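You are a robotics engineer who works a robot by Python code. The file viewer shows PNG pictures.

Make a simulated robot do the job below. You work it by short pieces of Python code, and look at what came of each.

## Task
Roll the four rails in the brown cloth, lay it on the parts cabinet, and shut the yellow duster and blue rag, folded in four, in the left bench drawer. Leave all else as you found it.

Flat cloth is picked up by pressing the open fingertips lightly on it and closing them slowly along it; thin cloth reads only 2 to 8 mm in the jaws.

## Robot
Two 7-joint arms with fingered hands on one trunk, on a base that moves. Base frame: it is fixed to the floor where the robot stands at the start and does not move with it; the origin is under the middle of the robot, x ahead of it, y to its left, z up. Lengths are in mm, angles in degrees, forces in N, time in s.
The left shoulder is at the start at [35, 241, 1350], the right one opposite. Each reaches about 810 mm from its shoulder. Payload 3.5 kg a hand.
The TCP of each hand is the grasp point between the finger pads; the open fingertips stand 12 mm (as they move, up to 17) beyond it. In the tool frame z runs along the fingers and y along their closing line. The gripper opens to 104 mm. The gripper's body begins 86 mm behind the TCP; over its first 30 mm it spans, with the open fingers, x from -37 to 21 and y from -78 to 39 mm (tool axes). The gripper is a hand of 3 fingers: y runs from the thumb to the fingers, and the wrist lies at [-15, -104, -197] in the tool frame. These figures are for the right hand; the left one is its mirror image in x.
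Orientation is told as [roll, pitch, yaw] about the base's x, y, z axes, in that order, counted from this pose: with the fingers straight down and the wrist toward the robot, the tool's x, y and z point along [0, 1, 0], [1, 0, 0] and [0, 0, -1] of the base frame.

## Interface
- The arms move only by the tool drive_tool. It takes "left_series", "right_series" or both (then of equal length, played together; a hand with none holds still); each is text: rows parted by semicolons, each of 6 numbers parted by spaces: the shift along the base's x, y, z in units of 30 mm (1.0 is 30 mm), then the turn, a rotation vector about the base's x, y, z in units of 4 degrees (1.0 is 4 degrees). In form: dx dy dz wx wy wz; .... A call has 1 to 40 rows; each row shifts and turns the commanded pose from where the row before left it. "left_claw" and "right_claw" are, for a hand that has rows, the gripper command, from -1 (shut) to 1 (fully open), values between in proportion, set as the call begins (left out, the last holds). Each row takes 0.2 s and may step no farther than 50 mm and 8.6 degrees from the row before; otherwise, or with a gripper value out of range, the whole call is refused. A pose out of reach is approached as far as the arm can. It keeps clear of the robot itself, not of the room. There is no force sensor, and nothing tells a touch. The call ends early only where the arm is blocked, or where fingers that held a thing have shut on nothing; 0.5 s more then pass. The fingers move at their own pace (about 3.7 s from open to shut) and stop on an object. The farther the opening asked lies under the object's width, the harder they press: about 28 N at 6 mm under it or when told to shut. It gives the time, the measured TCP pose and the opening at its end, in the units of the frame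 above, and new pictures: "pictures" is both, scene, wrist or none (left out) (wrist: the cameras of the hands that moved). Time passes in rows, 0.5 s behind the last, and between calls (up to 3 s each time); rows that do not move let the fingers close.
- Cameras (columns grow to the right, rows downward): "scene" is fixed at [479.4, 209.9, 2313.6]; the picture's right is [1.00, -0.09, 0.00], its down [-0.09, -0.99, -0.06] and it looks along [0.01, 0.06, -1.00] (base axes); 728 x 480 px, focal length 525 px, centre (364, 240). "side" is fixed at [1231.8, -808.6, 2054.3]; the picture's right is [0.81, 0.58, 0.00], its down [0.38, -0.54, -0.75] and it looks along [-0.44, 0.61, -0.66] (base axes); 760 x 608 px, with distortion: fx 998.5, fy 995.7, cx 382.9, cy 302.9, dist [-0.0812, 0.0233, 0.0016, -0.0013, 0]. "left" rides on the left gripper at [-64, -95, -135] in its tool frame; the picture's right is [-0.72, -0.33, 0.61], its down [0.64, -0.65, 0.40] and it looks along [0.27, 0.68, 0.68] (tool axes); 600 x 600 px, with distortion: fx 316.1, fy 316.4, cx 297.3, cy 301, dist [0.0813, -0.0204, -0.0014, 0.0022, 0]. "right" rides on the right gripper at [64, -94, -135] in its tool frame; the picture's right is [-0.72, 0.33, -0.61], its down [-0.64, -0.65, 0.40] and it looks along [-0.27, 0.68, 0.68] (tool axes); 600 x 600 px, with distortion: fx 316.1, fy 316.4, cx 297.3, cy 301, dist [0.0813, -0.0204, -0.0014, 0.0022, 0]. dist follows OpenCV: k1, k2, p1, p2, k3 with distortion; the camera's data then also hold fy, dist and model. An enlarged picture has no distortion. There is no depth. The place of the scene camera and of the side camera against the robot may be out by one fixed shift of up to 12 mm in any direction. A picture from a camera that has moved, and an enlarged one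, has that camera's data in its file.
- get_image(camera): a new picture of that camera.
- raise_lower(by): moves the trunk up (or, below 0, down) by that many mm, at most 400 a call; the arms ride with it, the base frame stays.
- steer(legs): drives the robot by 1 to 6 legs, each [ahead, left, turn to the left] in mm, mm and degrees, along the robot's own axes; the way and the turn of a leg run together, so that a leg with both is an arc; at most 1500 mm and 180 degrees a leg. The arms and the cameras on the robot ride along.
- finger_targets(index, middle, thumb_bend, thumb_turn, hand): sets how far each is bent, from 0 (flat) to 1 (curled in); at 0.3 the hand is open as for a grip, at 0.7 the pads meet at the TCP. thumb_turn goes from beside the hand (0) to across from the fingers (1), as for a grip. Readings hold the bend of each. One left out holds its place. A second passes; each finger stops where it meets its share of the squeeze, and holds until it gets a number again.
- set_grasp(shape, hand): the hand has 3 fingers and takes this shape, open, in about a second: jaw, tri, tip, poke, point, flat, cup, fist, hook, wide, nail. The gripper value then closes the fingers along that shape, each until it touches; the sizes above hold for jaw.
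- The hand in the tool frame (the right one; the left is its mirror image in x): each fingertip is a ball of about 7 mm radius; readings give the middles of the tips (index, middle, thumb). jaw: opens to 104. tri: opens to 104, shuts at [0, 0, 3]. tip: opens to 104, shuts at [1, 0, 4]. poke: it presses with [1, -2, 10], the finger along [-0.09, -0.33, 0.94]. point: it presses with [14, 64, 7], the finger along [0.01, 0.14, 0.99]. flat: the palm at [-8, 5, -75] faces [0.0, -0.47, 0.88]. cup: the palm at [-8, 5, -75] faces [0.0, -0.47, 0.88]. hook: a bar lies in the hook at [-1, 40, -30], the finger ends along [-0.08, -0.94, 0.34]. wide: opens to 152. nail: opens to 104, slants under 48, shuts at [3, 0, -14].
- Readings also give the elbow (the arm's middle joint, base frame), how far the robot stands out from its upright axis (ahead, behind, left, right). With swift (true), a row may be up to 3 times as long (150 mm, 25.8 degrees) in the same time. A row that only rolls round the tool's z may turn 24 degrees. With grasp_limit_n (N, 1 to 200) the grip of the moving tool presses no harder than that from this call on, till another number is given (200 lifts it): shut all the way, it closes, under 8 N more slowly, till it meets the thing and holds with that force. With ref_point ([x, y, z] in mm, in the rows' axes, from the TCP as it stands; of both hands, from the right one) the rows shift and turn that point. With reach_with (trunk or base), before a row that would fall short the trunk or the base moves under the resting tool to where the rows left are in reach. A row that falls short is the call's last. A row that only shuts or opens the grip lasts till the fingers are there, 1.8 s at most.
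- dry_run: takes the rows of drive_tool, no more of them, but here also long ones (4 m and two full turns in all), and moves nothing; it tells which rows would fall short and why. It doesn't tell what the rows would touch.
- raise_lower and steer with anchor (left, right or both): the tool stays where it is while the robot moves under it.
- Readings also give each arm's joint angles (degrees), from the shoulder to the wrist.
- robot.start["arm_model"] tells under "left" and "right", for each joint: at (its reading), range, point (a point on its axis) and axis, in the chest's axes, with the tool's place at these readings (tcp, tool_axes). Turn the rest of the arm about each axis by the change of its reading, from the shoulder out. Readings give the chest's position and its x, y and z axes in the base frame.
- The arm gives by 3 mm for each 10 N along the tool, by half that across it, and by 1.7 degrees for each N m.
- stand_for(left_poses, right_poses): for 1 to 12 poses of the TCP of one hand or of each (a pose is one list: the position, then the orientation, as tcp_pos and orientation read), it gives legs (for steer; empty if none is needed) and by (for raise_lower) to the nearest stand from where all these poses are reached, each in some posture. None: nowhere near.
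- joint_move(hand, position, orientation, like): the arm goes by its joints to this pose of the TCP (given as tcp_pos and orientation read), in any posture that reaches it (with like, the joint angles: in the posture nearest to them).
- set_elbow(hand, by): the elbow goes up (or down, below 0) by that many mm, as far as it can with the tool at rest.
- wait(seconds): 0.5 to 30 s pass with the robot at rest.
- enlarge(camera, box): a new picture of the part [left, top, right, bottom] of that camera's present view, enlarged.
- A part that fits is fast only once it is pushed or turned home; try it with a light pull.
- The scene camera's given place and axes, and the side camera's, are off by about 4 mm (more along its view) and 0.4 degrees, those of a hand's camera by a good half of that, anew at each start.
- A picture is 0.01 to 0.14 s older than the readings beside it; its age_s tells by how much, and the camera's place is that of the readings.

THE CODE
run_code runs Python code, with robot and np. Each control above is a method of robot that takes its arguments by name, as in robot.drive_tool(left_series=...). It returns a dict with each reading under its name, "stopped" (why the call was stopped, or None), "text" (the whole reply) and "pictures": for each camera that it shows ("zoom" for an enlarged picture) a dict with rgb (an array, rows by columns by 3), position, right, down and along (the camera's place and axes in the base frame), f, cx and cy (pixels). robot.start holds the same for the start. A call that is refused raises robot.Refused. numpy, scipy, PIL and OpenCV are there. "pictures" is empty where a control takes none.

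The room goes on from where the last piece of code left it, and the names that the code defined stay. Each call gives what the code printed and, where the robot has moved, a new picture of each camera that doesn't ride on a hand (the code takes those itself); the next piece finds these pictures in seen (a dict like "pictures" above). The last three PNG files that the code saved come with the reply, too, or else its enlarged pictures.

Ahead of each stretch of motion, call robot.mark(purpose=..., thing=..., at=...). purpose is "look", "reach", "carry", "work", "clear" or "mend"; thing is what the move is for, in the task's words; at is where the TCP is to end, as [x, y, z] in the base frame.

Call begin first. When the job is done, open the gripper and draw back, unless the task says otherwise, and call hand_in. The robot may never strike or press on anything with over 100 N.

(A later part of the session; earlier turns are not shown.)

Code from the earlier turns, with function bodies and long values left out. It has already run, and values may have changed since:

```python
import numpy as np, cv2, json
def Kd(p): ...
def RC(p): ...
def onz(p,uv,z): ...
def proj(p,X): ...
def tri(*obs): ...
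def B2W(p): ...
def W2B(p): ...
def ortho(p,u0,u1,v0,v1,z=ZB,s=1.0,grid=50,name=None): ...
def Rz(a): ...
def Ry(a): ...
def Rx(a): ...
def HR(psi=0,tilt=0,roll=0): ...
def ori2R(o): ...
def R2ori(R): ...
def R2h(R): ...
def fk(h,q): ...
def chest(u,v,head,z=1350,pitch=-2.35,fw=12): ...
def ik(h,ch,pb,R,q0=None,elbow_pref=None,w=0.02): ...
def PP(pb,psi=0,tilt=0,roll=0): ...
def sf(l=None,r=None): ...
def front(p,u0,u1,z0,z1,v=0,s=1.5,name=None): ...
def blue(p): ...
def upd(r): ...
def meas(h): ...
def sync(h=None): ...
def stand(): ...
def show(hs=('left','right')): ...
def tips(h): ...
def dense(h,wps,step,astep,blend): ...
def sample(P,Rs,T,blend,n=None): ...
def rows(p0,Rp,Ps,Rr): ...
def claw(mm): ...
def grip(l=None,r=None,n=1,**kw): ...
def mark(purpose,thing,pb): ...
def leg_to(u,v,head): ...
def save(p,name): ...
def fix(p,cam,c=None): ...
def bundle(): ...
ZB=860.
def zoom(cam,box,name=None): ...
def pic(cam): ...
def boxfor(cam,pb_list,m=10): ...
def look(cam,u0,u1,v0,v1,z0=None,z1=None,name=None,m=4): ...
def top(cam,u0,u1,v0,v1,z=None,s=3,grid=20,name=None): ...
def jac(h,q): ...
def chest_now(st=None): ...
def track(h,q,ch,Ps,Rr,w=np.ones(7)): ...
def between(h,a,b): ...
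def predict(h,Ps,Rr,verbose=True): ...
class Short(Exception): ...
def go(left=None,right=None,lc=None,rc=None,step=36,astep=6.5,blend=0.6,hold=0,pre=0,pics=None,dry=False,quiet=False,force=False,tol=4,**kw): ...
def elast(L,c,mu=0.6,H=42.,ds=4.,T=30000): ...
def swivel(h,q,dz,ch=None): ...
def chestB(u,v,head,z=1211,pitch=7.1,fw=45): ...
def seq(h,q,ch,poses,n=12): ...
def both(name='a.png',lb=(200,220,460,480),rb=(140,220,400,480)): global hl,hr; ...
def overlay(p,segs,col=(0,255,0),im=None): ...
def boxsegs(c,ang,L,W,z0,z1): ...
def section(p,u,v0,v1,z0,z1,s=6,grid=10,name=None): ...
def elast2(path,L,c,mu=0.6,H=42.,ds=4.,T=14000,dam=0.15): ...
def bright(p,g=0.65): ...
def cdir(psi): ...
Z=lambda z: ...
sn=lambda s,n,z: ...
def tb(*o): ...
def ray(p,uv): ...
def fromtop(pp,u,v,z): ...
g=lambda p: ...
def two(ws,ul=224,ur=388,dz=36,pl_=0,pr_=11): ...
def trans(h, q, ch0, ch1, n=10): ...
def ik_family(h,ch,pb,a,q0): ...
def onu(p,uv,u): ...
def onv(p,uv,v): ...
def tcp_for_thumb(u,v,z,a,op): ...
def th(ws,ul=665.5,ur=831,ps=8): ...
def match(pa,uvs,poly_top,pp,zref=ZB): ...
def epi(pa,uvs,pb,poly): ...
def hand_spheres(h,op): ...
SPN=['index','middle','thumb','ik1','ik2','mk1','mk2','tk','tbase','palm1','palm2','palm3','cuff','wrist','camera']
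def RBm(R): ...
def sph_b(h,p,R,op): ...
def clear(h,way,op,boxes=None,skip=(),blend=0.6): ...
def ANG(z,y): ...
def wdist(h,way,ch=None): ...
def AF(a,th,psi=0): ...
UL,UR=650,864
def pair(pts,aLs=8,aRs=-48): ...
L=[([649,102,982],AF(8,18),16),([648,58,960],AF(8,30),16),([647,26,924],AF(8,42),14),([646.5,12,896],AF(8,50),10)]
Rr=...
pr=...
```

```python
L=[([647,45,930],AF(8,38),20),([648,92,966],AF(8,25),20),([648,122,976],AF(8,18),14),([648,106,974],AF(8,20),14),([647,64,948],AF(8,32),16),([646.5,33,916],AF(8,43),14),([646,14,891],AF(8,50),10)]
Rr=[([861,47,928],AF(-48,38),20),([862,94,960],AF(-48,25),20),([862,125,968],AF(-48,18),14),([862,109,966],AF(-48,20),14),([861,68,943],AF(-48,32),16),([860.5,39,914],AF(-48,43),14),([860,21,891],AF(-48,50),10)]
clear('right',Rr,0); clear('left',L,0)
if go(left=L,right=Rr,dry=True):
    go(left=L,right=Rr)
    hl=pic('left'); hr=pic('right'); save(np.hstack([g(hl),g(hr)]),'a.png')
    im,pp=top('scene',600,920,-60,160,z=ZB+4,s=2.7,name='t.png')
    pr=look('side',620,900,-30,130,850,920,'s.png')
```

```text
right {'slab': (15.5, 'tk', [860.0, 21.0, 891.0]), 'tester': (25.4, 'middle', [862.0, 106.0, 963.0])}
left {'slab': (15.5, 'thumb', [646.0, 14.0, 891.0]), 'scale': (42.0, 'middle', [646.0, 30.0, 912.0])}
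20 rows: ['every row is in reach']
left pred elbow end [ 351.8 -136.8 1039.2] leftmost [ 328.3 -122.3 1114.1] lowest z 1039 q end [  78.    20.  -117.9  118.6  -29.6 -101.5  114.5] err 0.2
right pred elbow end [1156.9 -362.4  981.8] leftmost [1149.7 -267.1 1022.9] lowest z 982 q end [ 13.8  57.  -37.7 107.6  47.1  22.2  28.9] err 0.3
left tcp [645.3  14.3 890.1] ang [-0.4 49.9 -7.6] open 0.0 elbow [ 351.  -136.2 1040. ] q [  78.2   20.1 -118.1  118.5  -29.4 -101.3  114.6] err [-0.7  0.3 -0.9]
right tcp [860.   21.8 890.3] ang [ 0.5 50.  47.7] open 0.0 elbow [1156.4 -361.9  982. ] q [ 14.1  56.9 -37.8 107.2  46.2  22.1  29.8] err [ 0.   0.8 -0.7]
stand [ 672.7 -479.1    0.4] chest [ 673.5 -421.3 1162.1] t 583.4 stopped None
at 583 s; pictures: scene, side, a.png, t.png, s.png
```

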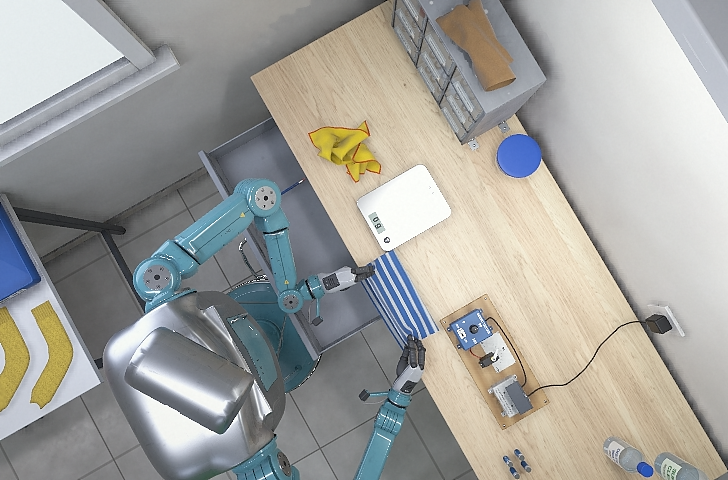

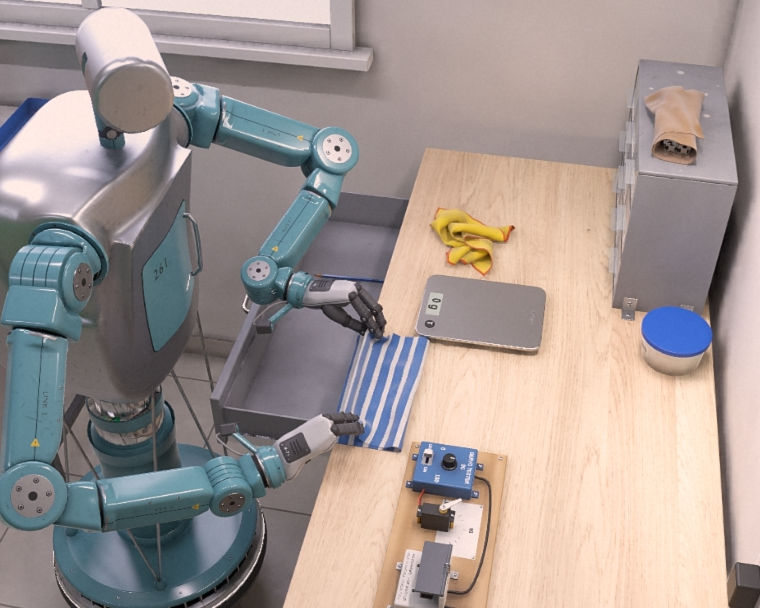

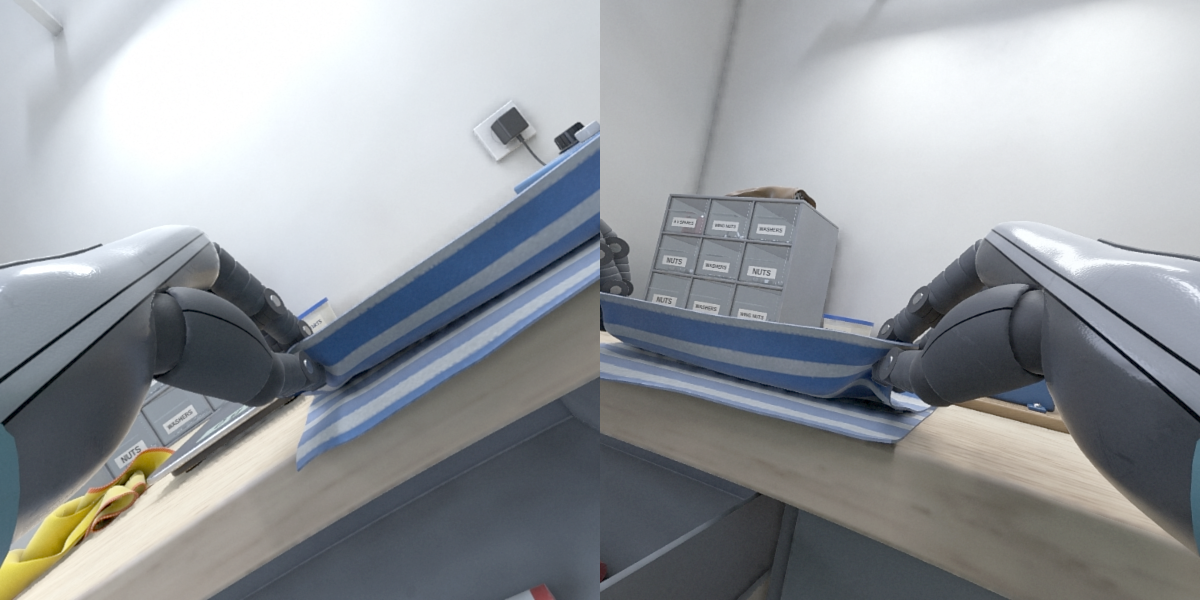

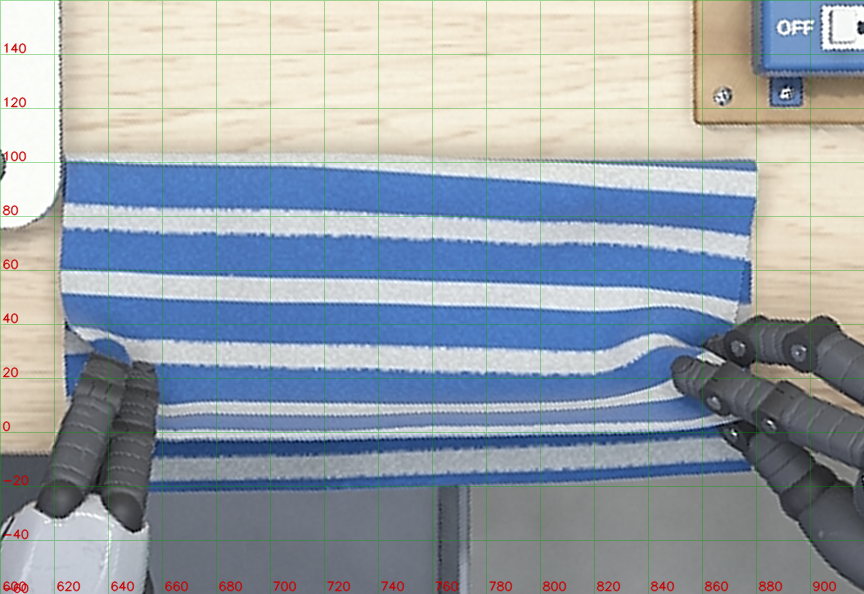

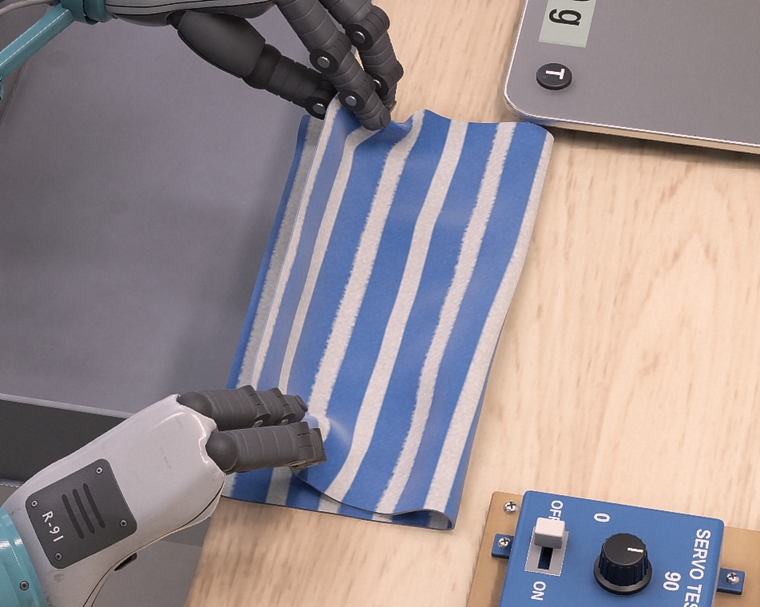

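```python
go(left=[([646,6,889],AF(8,52),6)],right=[([860,9,889],AF(-48,52),6)],quiet=True)
mark('clear','blue rag',[608,4,889])
grip(l=18,r=18)
im,pp=top('scene',580,940,-60,140,z=ZB+4,s=2.5,name='t0.png')
go(left=[([608,4,889],AF(8,52),9)],right=[([898,4,889],AF(-48,52),9)])
hl=pic('left'); hr=pic('right'); save(np.hstack([g(hl),g(hr)]),'a.png')
im,pp=top('scene',580,940,-60,140,z=ZB+4,s=2.5,name='t.png')
pr=look('side',600,920,-30,130,850,920,'s.png')
```

```text
left tcp [645.4   6.4 888.3] ang [-0.1 51.8 -8.1] open 19.8 elbow [ 342.7 -152.2 1013. ] q [  71.8   22.  -113.9  118.5  -36.7 -100.1  109.8] err [-0.6  0.4 -0.7]
right tcp [860.6   9.6 888.3] ang [-0.2 52.  48.3] open 19.2 elbow [1157.2 -369.9  980. ] q [ 11.1  57.  -36.9 107.9  45.6  25.4  27.9] err [ 0.6  0.6 -0.7]
stand [ 672.7 -479.1    0.4] chest [ 673.4 -421.2 1161.4] t 585.9 stopped None
left tcp [607.2   4.2 888.5] ang [-0.1 51.8 -8.1] open 19.8 elbow [ 306.9 -163.5 1024. ] q [  73.    29.2 -116.3  122.8  -39.2  -98.2  112. ] err [-0.8  0.2 -0.5]
right tcp [898.4   4.3 888.6] ang [-0.2 52.  48.3] open 18.9 elbow [1174.8 -374.6 1007. ] q [ 10.1  63.  -37.5 105.5  44.7  31.9  33.5] err [ 0.4  0.3 -0.4]
stand [ 672.7 -479.1    0.4] chest [ 673.5 -421.4 1162.2] t 587.7 stopped None
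at 588 s; pictures: scene, side, a.png, t.png, s.png
```

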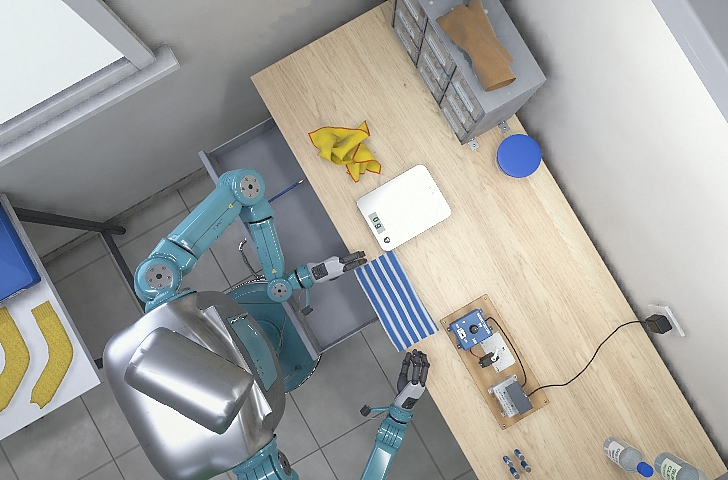

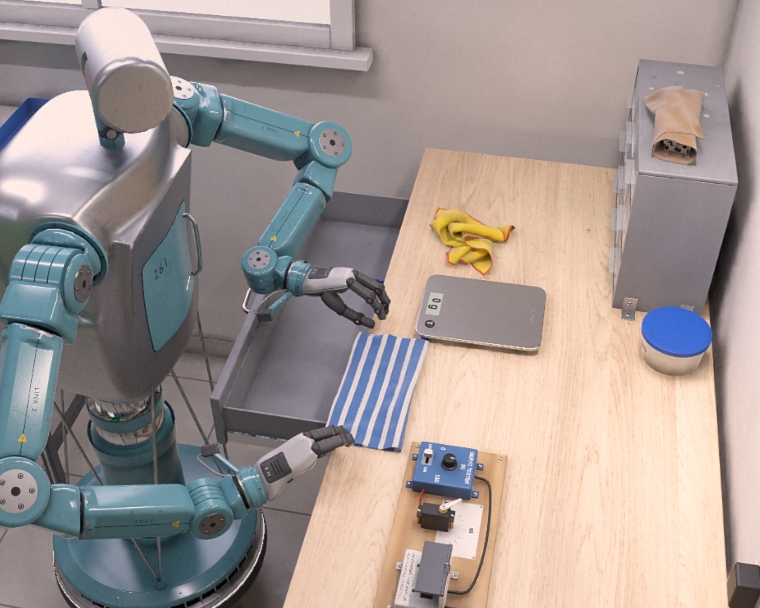

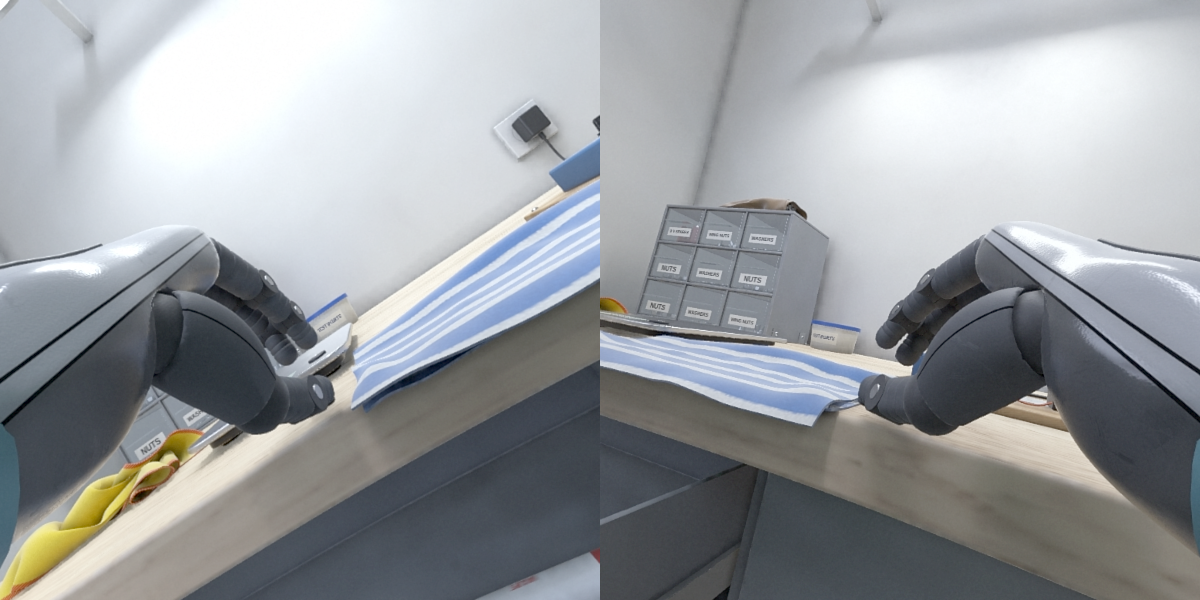

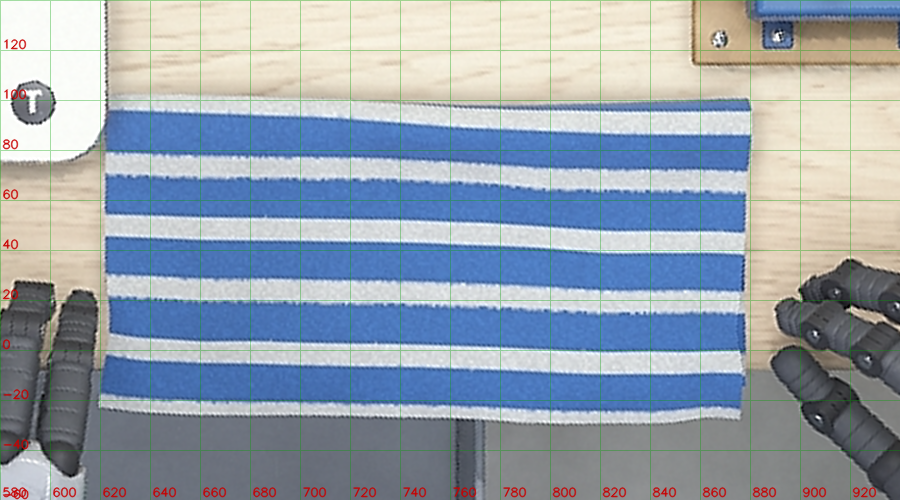

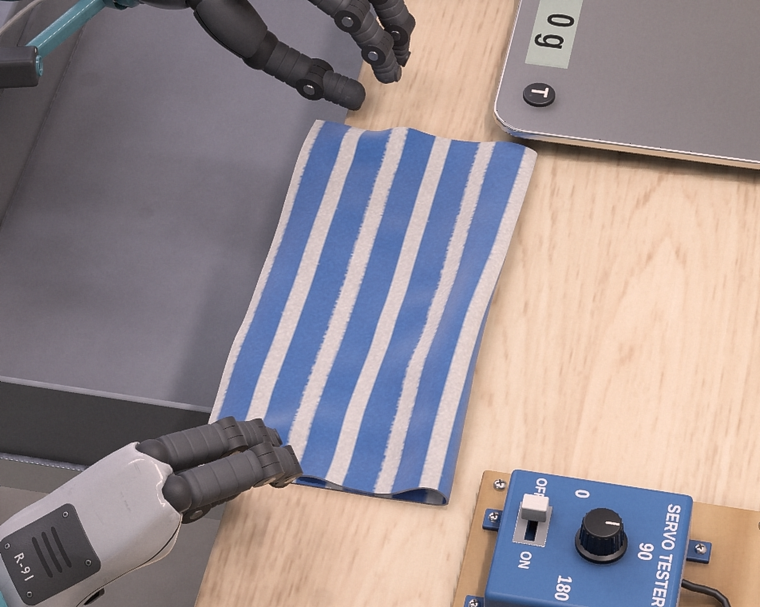

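```python
aN=(-90,1.5,0); aFa=(90,1.5,0)
L=[([615,2,925],AF(8,42),16),([690,2,945],(-45,15,0)),([750,5,ZB+42],aN)]
Rr=[([895,6,925],AF(-44,42),16),([830,60,950],(60,20,10)),([750,82,ZB+42],aFa)]
clear('left',L,56); clear('right',Rr,56); wdist('left',L); wdist('right',Rr)
def handgap(L,Rr,opl,opr,blend=0.6):
    Pl,Rl=sample(*dense('left',L,36,6.5,blend),blend,60); Pr,Rr_=sample(*dense('right',Rr,36,6.5,blend),blend,60); best=(1e9,)
    for i in range(60):
        A,ra=sph_b('left',Pl[i],Rl[i],opl); B,rb=sph_b('right',Pr[i],Rr_[i],opr)
        d=np.linalg.norm(A[:,None]-B[None],axis=2)-ra[:,None]-rb[None]; k=np.unravel_index(d.argmin(),d.shape)
        if d[k]<best[0]: best=(round(float(d[k]),1),SPN[k[0]],SPN[k[1]],i)
    print('hand gap',best)
handgap(L,Rr,56,56)
go(left=L,right=Rr,dry=True,astep=7.5)
go(left=L+[([750,5,ZB+14],aN)],right=Rr+[([750,82,ZB+14],aFa)],dry=True,astep=7.5)
```

```text
left {'slab': (0.5, 'thumb', [608.0, 4.0, 890.0]), 'scale': (47.6, 'middle', [608.0, 4.0, 890.0])}
right {'slab': (1.1, 'thumb', [898.0, 4.0, 890.0])}
wrist-shoulder 285 15 476
wrist-shoulder 347 11 504
hand gap (19.8, 'mk2', 'ik2', 45)
17 rows: ['every row is in reach']
left pred elbow end [ 402.6 -102.4 1178.5] leftmost [ 285.6 -141.  1122.5] lowest z 1027 q end [ 105.1   10.5 -110.1   82.   120.2  -37.4  -34.4] err 0.2
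right pred elbow end [ 991.6 -114.5 1223.5] leftmost [ 991.6 -114.5 1223.5] lowest z 1010 q end [ 116.3   19.1 -135.8   71.7  -12.8   43.8   98.3] err 0.2
18 rows: ['every row is in reach']
left pred elbow end [ 405.4 -101.5 1159.5] leftmost [ 285.5 -141.2 1120.8] lowest z 1027 q end [ 101.5    9.9 -110.6   80.5  118.1  -35.9  -35.4] err 0.2
right pred elbow end [ 989.  -110.3 1204.9] leftmost [ 989.  -110.3 1204.9] lowest z 1010 q end [ 112.5   18.6 -135.6   70.   -13.1   42.2   96.3] err 0.3
at 588 s; pictures: scene, side
```

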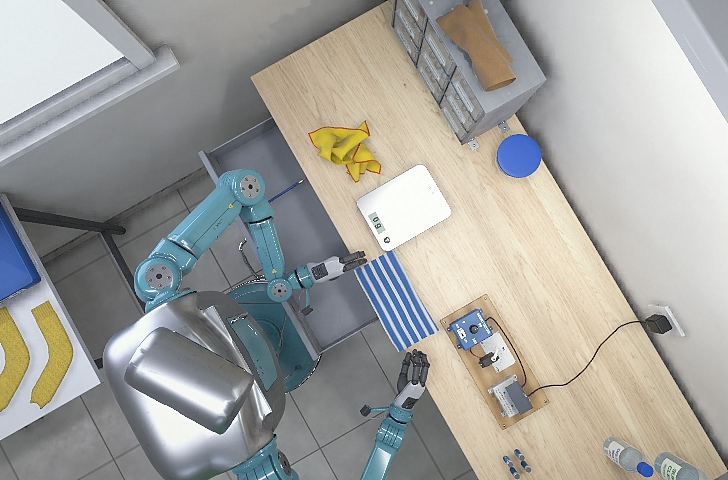

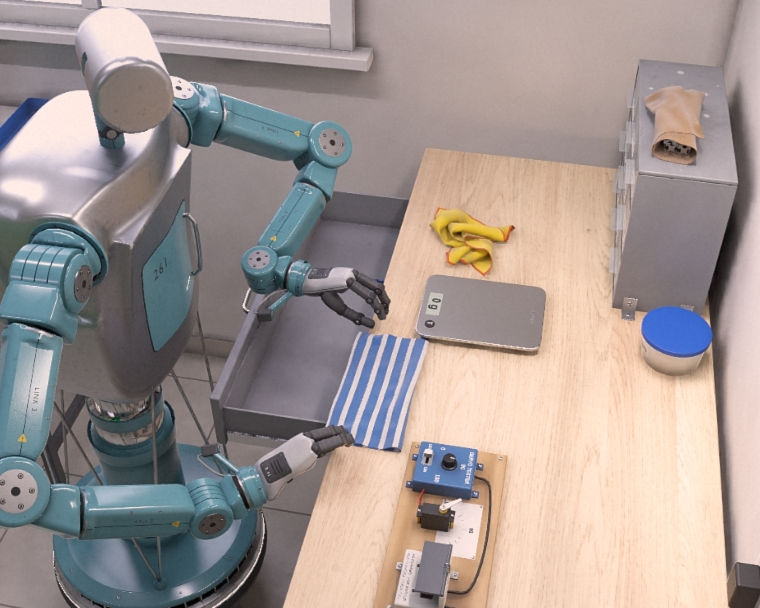

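```python
mark('reach','blue rag',[750,5,ZB+14])
L[0]=([612,3,910],AF(8,46),16); Rr[0]=([897,5,910],AF(-46,46),16)
go(left=L[:1],right=Rr[:1],quiet=True)
go(left=L[1:],right=Rr[1:],astep=7.5,lc=claw(56),rc=claw(56))
print(tips('left')-[0,0,ZB]); print(tips('right')-[0,0,ZB])
hl=pic('left'); hr=pic('right'); save(np.hstack([g(hl),g(hr)]),'a.png')
im,pp=top('scene',580,940,-60,140,z=ZB+4,s=2.5,name='t.png')
```

```text
left tcp [749.4   5.5 901.2] ang [-90.2   1.4   0.2] open 54.7 elbow [ 483.2 -127.7 1274. ] q [ 126.9   -6.9 -146.3   82.1   21.7   26.4   90.2] err [-0.6  0.5 -0.8]
right tcp [750.2  82.2 901.5] ang [89.9  1.6 -0.1] open 55.0 elbow [1011.7 -115.8 1196. ] q [ 110.1   23.9 -122.5   71.7  -30.9   46.7  108.9] err [ 0.2  0.2 -0.5]
stand [ 672.7 -479.1    0.4] chest [ 673.6 -421.3 1161.8] t 592.2 stopped None
[[784.3  -0.9  38.4]
 [785.   16.4  38.2]
 [713.8   5.   37.8]]
[[714.6  76.2  38.1]
 [714.9  93.   39. ]
 [786.1  82.5  37.7]]
at 592 s; pictures: scene, side, a.png, t.png
```

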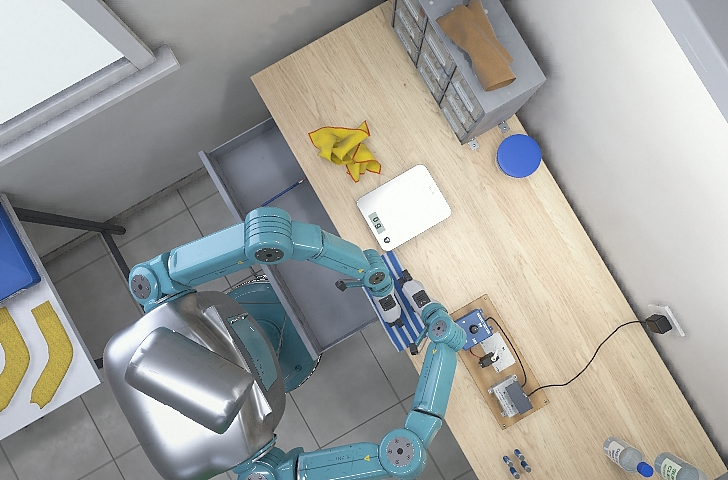

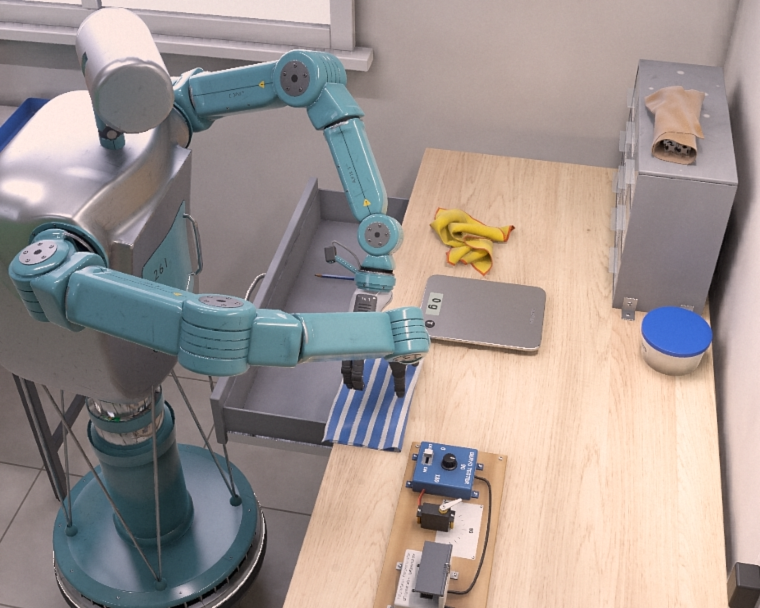

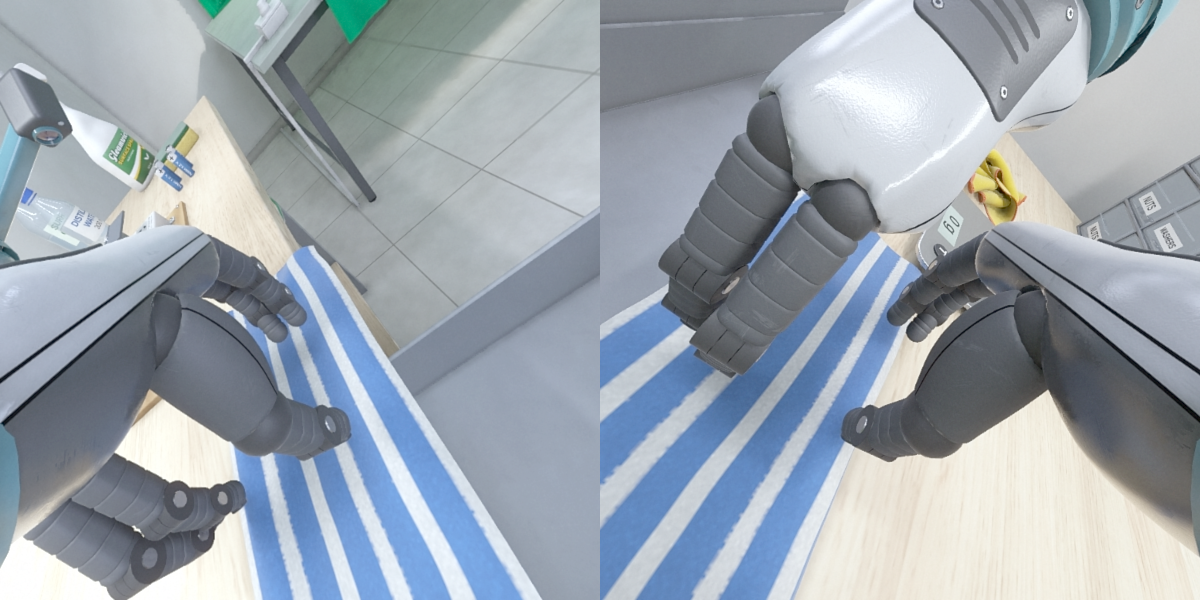

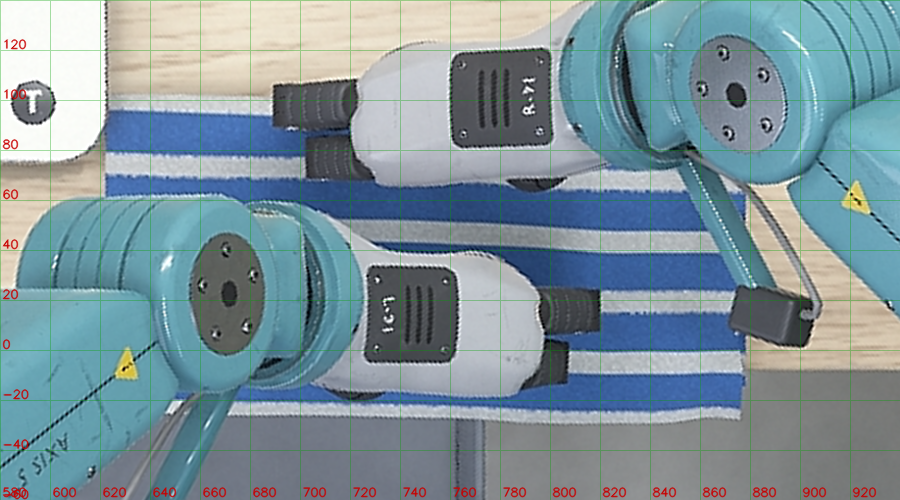

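```python
go(left=[([750,4,ZB+22],aN,12),([750,4,ZB+14.6],aN,4)],right=[([750,82,ZB+22],aFa,12),([750,82,ZB+14.4],aFa,4)])
print(tips('left')-[0,0,ZB]); print(tips('right')-[0,0,ZB])
both('a.png',(200,260,440,500),(160,260,400,500))
```

```text
left tcp [749.6   4.7 874.2] ang [-90.1   1.5   0.3] open 54.7 elbow [ 471.1 -115.7 1246. ] q [ 121.    -4.2 -142.3   81.1    9.4   23.1   96.9] err [-0.4  0.7 -0.4]
right tcp [750.5  83.  874.2] ang [89.9  1.6  0. ] open 55.0 elbow [1008.5 -113.2 1178. ] q [ 106.6   23.3 -122.4   70.1  -31.2   45.1  106.9] err [ 0.5  1.  -0.2]
stand [ 672.6 -479.     0.4] chest [ 673.4 -421.  1161.5] t 593.8 stopped None
[[784.5  -1.7  11.5]
 [785.2  15.6  11.3]
 [713.9   4.1  10.8]]
[[715.   77.   10.8]
 [715.2  93.8  11.7]
 [786.4  83.2  10.4]]
at 594 s; pictures: scene, side, a.png
```

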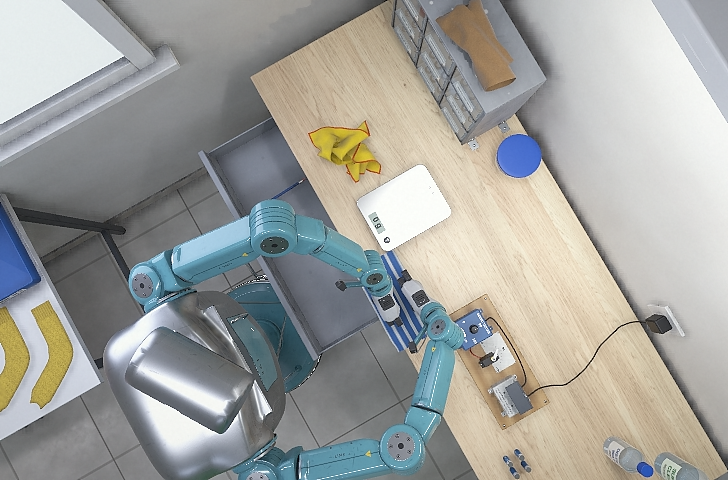

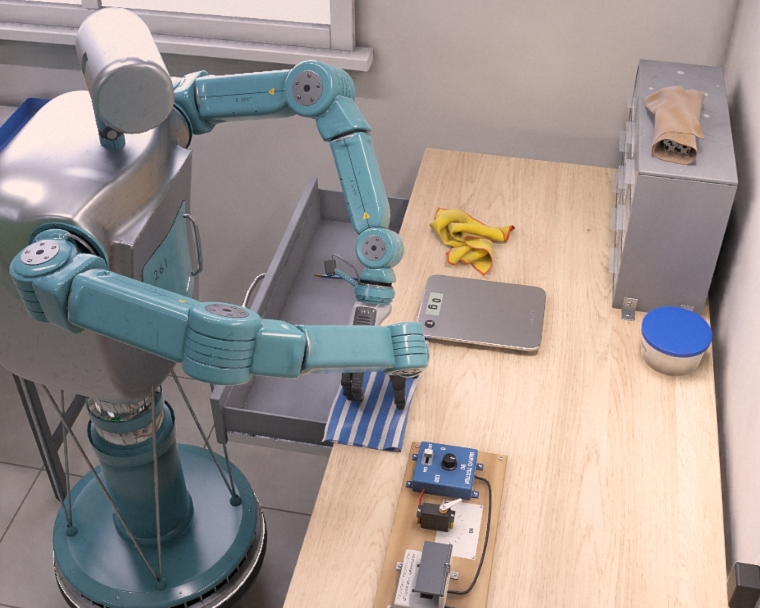

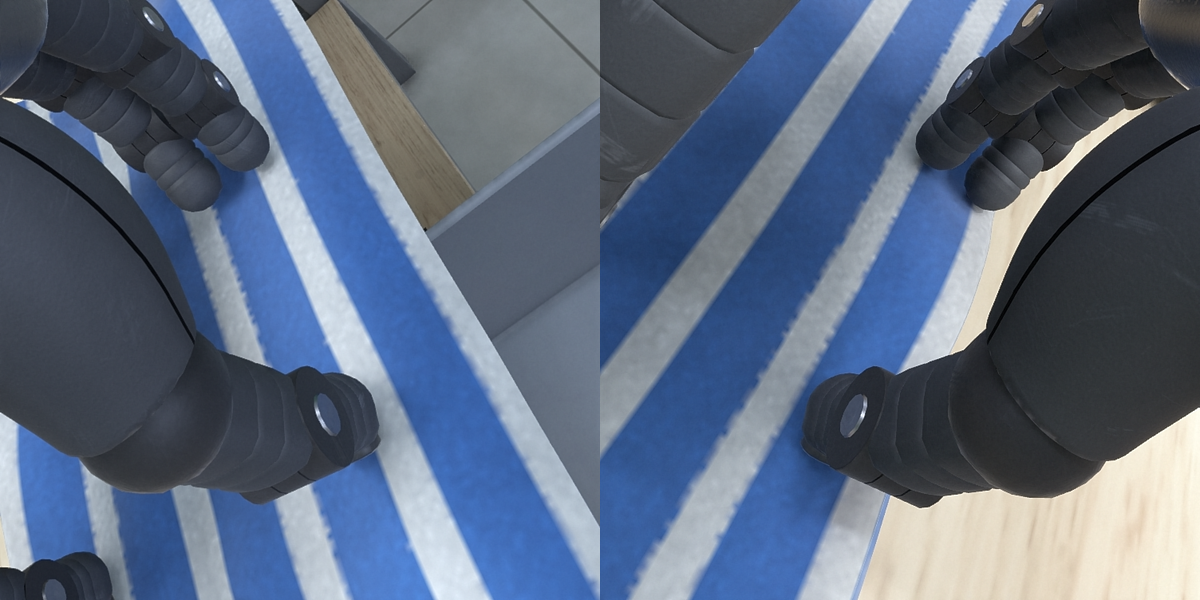

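```python
go(left=[([750,4,ZB+13.4],aN,4)],right=[([750,82,ZB+13.2],aFa,4)])
print(tips('left')-[0,0,ZB]); print(tips('right')-[0,0,ZB])
```

```text
left tcp [749.7   4.3 873.5] ang [-90.1   1.5   0.3] open 54.7 elbow [ 465.6 -113.2 1242. ] q [ 120.    -3.  -140.4   81.1    3.4   22.9  101.5] err [-0.3  0.3  0.1]
right tcp [750.5  82.9 873.6] ang [89.9  1.5 -0.1] open 55.0 elbow [1008.9 -112.3 1178. ] q [ 106.7   23.2 -122.5   70.1  -31.3   45.1  107. ] err [0.5 0.9 0.4]
stand [ 672.7 -479.1    0.4] chest [ 673.4 -421.2 1160.8] t 594.9 stopped None
[[784.7  -2.1  10.8]
 [785.3  15.2  10.6]
 [714.1   3.7  10.1]]
[[714.9  76.9  10.1]
 [715.2  93.7  11. ]
 [786.4  83.1   9.9]]
at 595 s; pictures: scene, side
```

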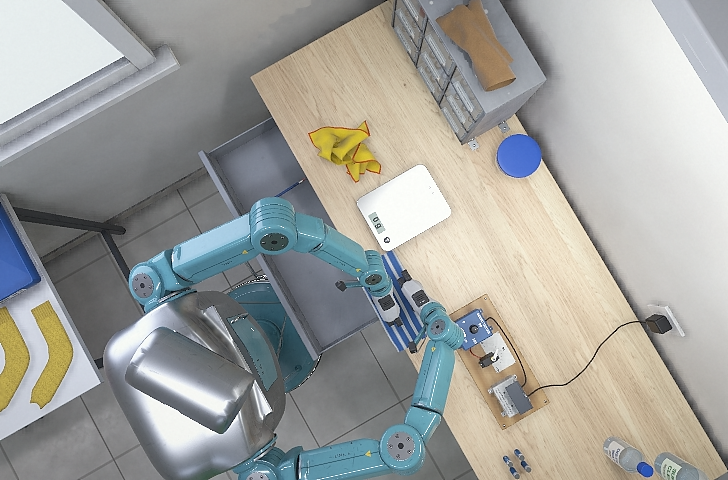

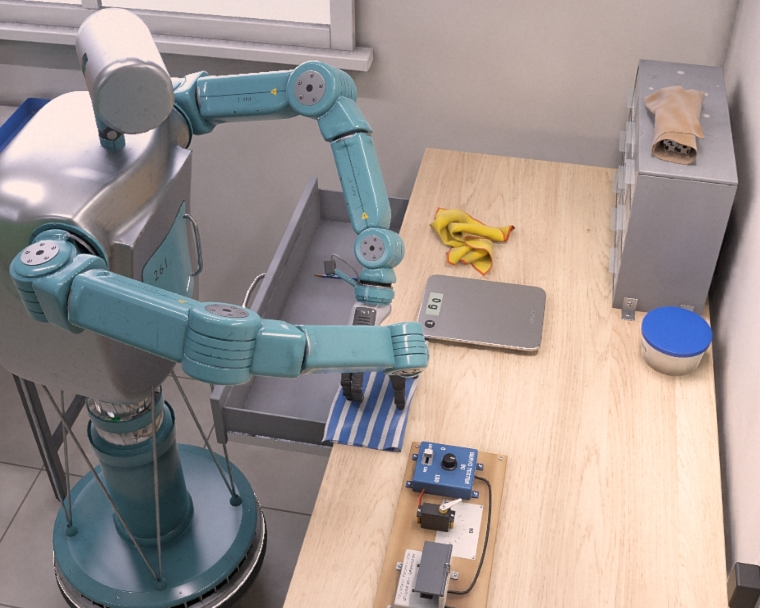

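```python
mark('work','blue rag',[750,4,ZB+13.4])
grip(l=22,r=22)
print(tips('left')-[0,0,ZB]); print(tips('right')-[0,0,ZB])
both('a.png',(200,230,480,510),(120,230,400,510))
pr=look('side',600,920,-30,130,850,920,'s.png')
im,pp=top('scene',580,940,-60,140,z=ZB+4,s=2.5,name='t.png')
```

```text
left tcp [749.7   4.3 873.4] ang [-90.1   1.5   0.3] open 14.1 elbow [ 464.3 -113.7 1241. ] q [ 120.    -3.  -140.4   81.1    3.4   22.9  101.4] err [-0.3  0.3  0. ]
right tcp [750.3  82.7 873. ] ang [89.9  1.6  0. ] open 14.7 elbow [1008.9 -112.3 1177. ] q [ 106.6   23.3 -122.4   70.1  -31.2   45.1  106.9] err [ 0.3  0.7 -0.2]
stand [ 672.7 -479.1    0.4] chest [ 673.4 -421.  1160.7] t 596.5 stopped None
[[759.   -0.5  10.9]
 [761.6  15.2  10.6]
 [740.5   3.3  12. ]]
[[741.4  76.6  10.5]
 [737.9  94.6  10.5]
 [758.9  81.1  11.7]]
at 597 s; pictures: scene, side, a.png, s.png, t.png
```

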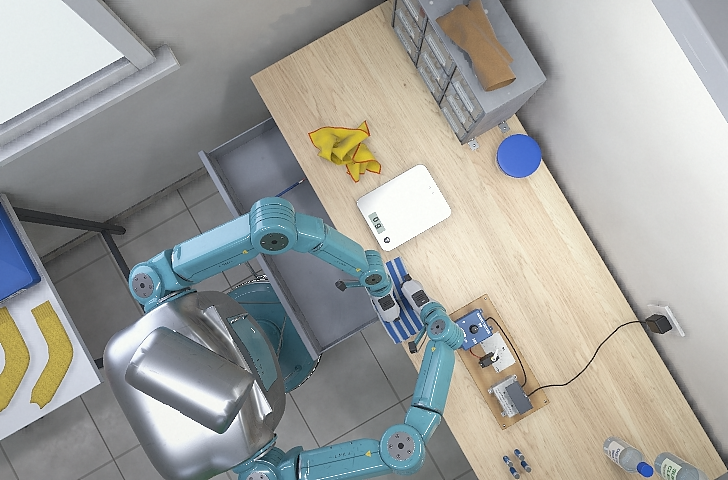

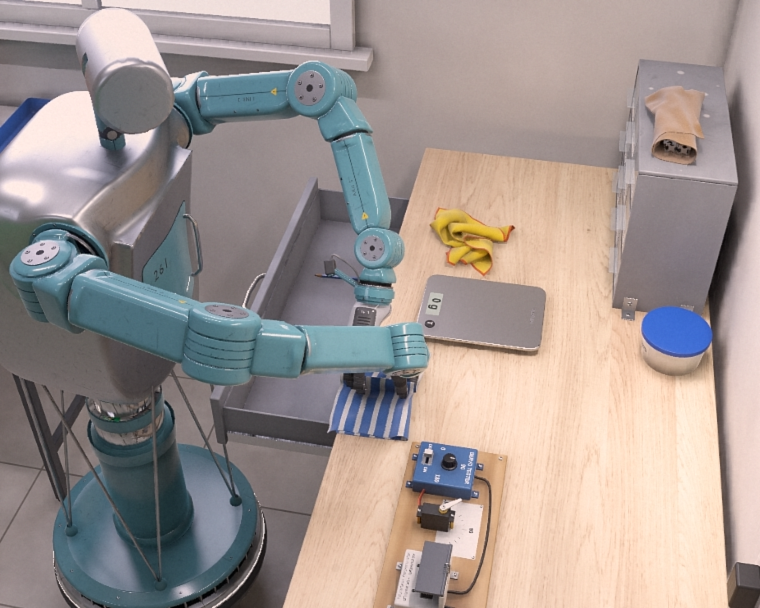

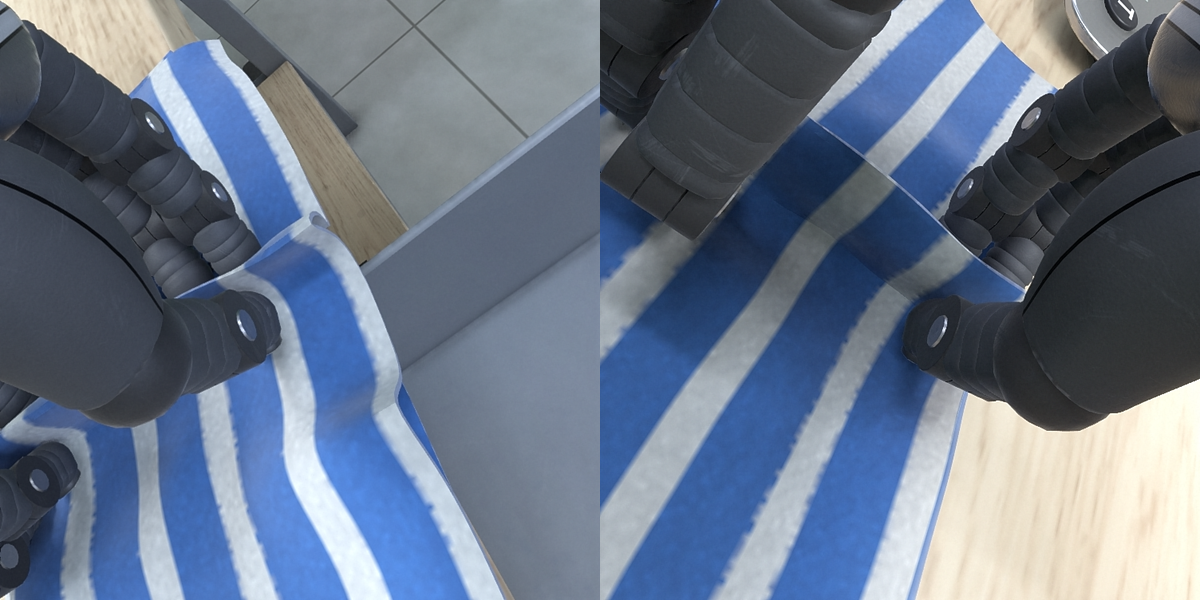

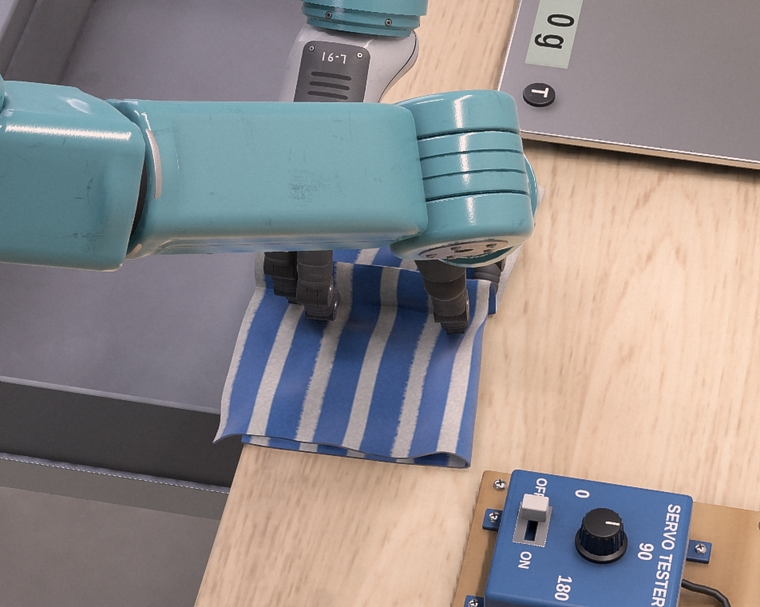

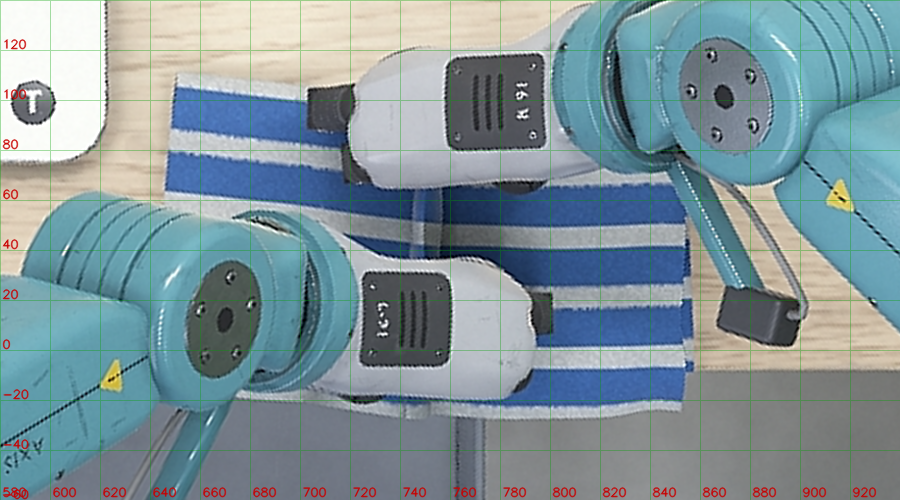

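```python
grip(l=0,r=0)
print(tips('left')-[0,0,ZB]); print(tips('right')-[0,0,ZB])
a=zoom('left',(300,300,400,400)); b=zoom('left',(330,360,460,490)); save(np.hstack([g(a),g(b)]),'a.png')
im,pp=top('scene',700,800,-50,20,z=ZB+15,s=7,grid=10,name='t.png')
```

```text
left tcp [749.5   4.9 873.9] ang [-90.1   1.5   0.3] open 6.4 elbow [ 464.3 -113.7 1242. ] q [ 120.    -3.  -140.4   81.     3.4   23.   101.4] err [-0.5  0.9  0.5]
right tcp [750.4  82.5 873.1] ang [89.9  1.6  0. ] open 5.1 elbow [1008.9 -112.3 1177. ] q [ 106.6   23.3 -122.4   70.1  -31.2   45.1  106.9] err [ 0.4  0.5 -0.1]
stand [ 672.7 -479.1    0.4] chest [ 673.4 -421.2 1160.8] t 597.8 stopped None
[[756.1  -0.8  10.6]
 [756.6  15.5  12.4]
 [740.5   4.8  12.5]]
[[744.2  76.9  10.7]
 [741.6  92.2  10.2]
 [757.9  81.8  11.3]]
at 598 s; pictures: scene, side, a.png, t.png
```

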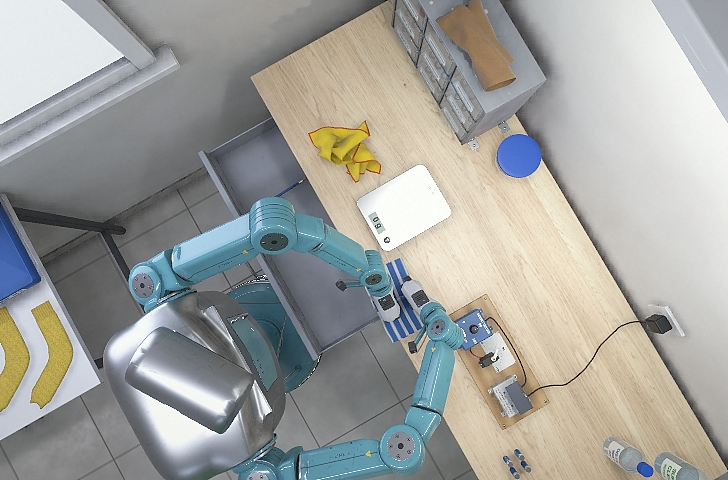

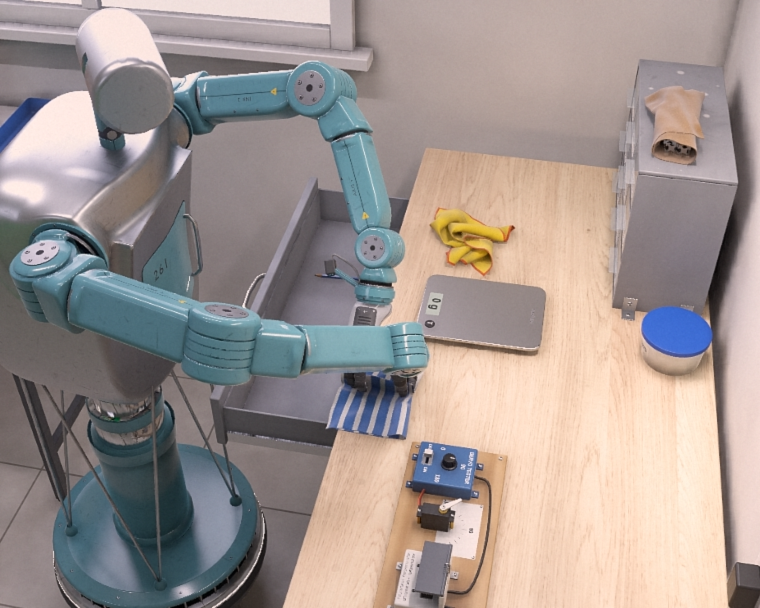

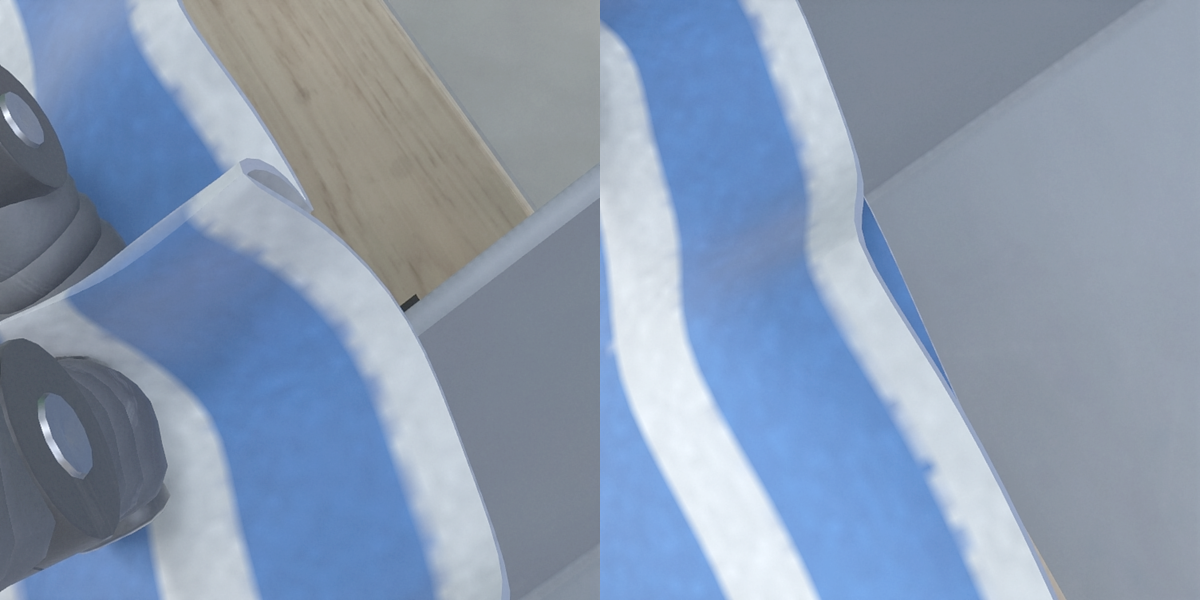

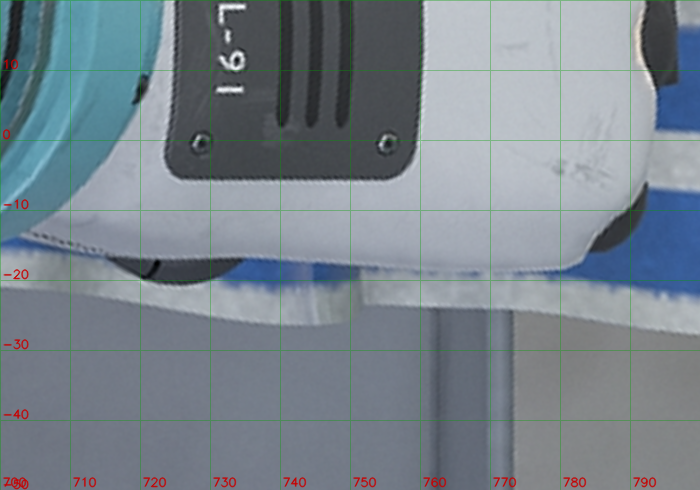

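```python
mark('carry','blue rag',[680,-166,727])
go(left=[([750,4,ZB+70],aN,12)],right=[([750,82,ZB+70],aFa,12)])
hl=pic('left'); hr=pic('right'); save(np.hstack([g(hl),g(hr)]),'a.png')
pr=look('side',660,850,-30,110,850,950,'s.png')
```

```text
left tcp [749.2   4.6 929.9] ang [-90.    1.3  -0.1] open 1.0 elbow [ 444.8 -120.3 1267. ] q [ 124.6    1.3 -133.6   83.1  -11.1   27.9  116.6] err [-0.8  0.6 -0.1]
right tcp [750.1  82.4 929.4] ang [89.9  1.6  0. ] open 2.2 elbow [1014.6 -119.2 1211. ] q [ 113.4   24.5 -122.1   72.9  -30.6   48.6  110.9] err [ 0.1  0.4 -0.6]
stand [ 672.7 -479.1    0.4] chest [ 673.4 -420.9 1161.1] t 600.4 stopped None
at 600 s; pictures: scene, side, a.png, s.png
```

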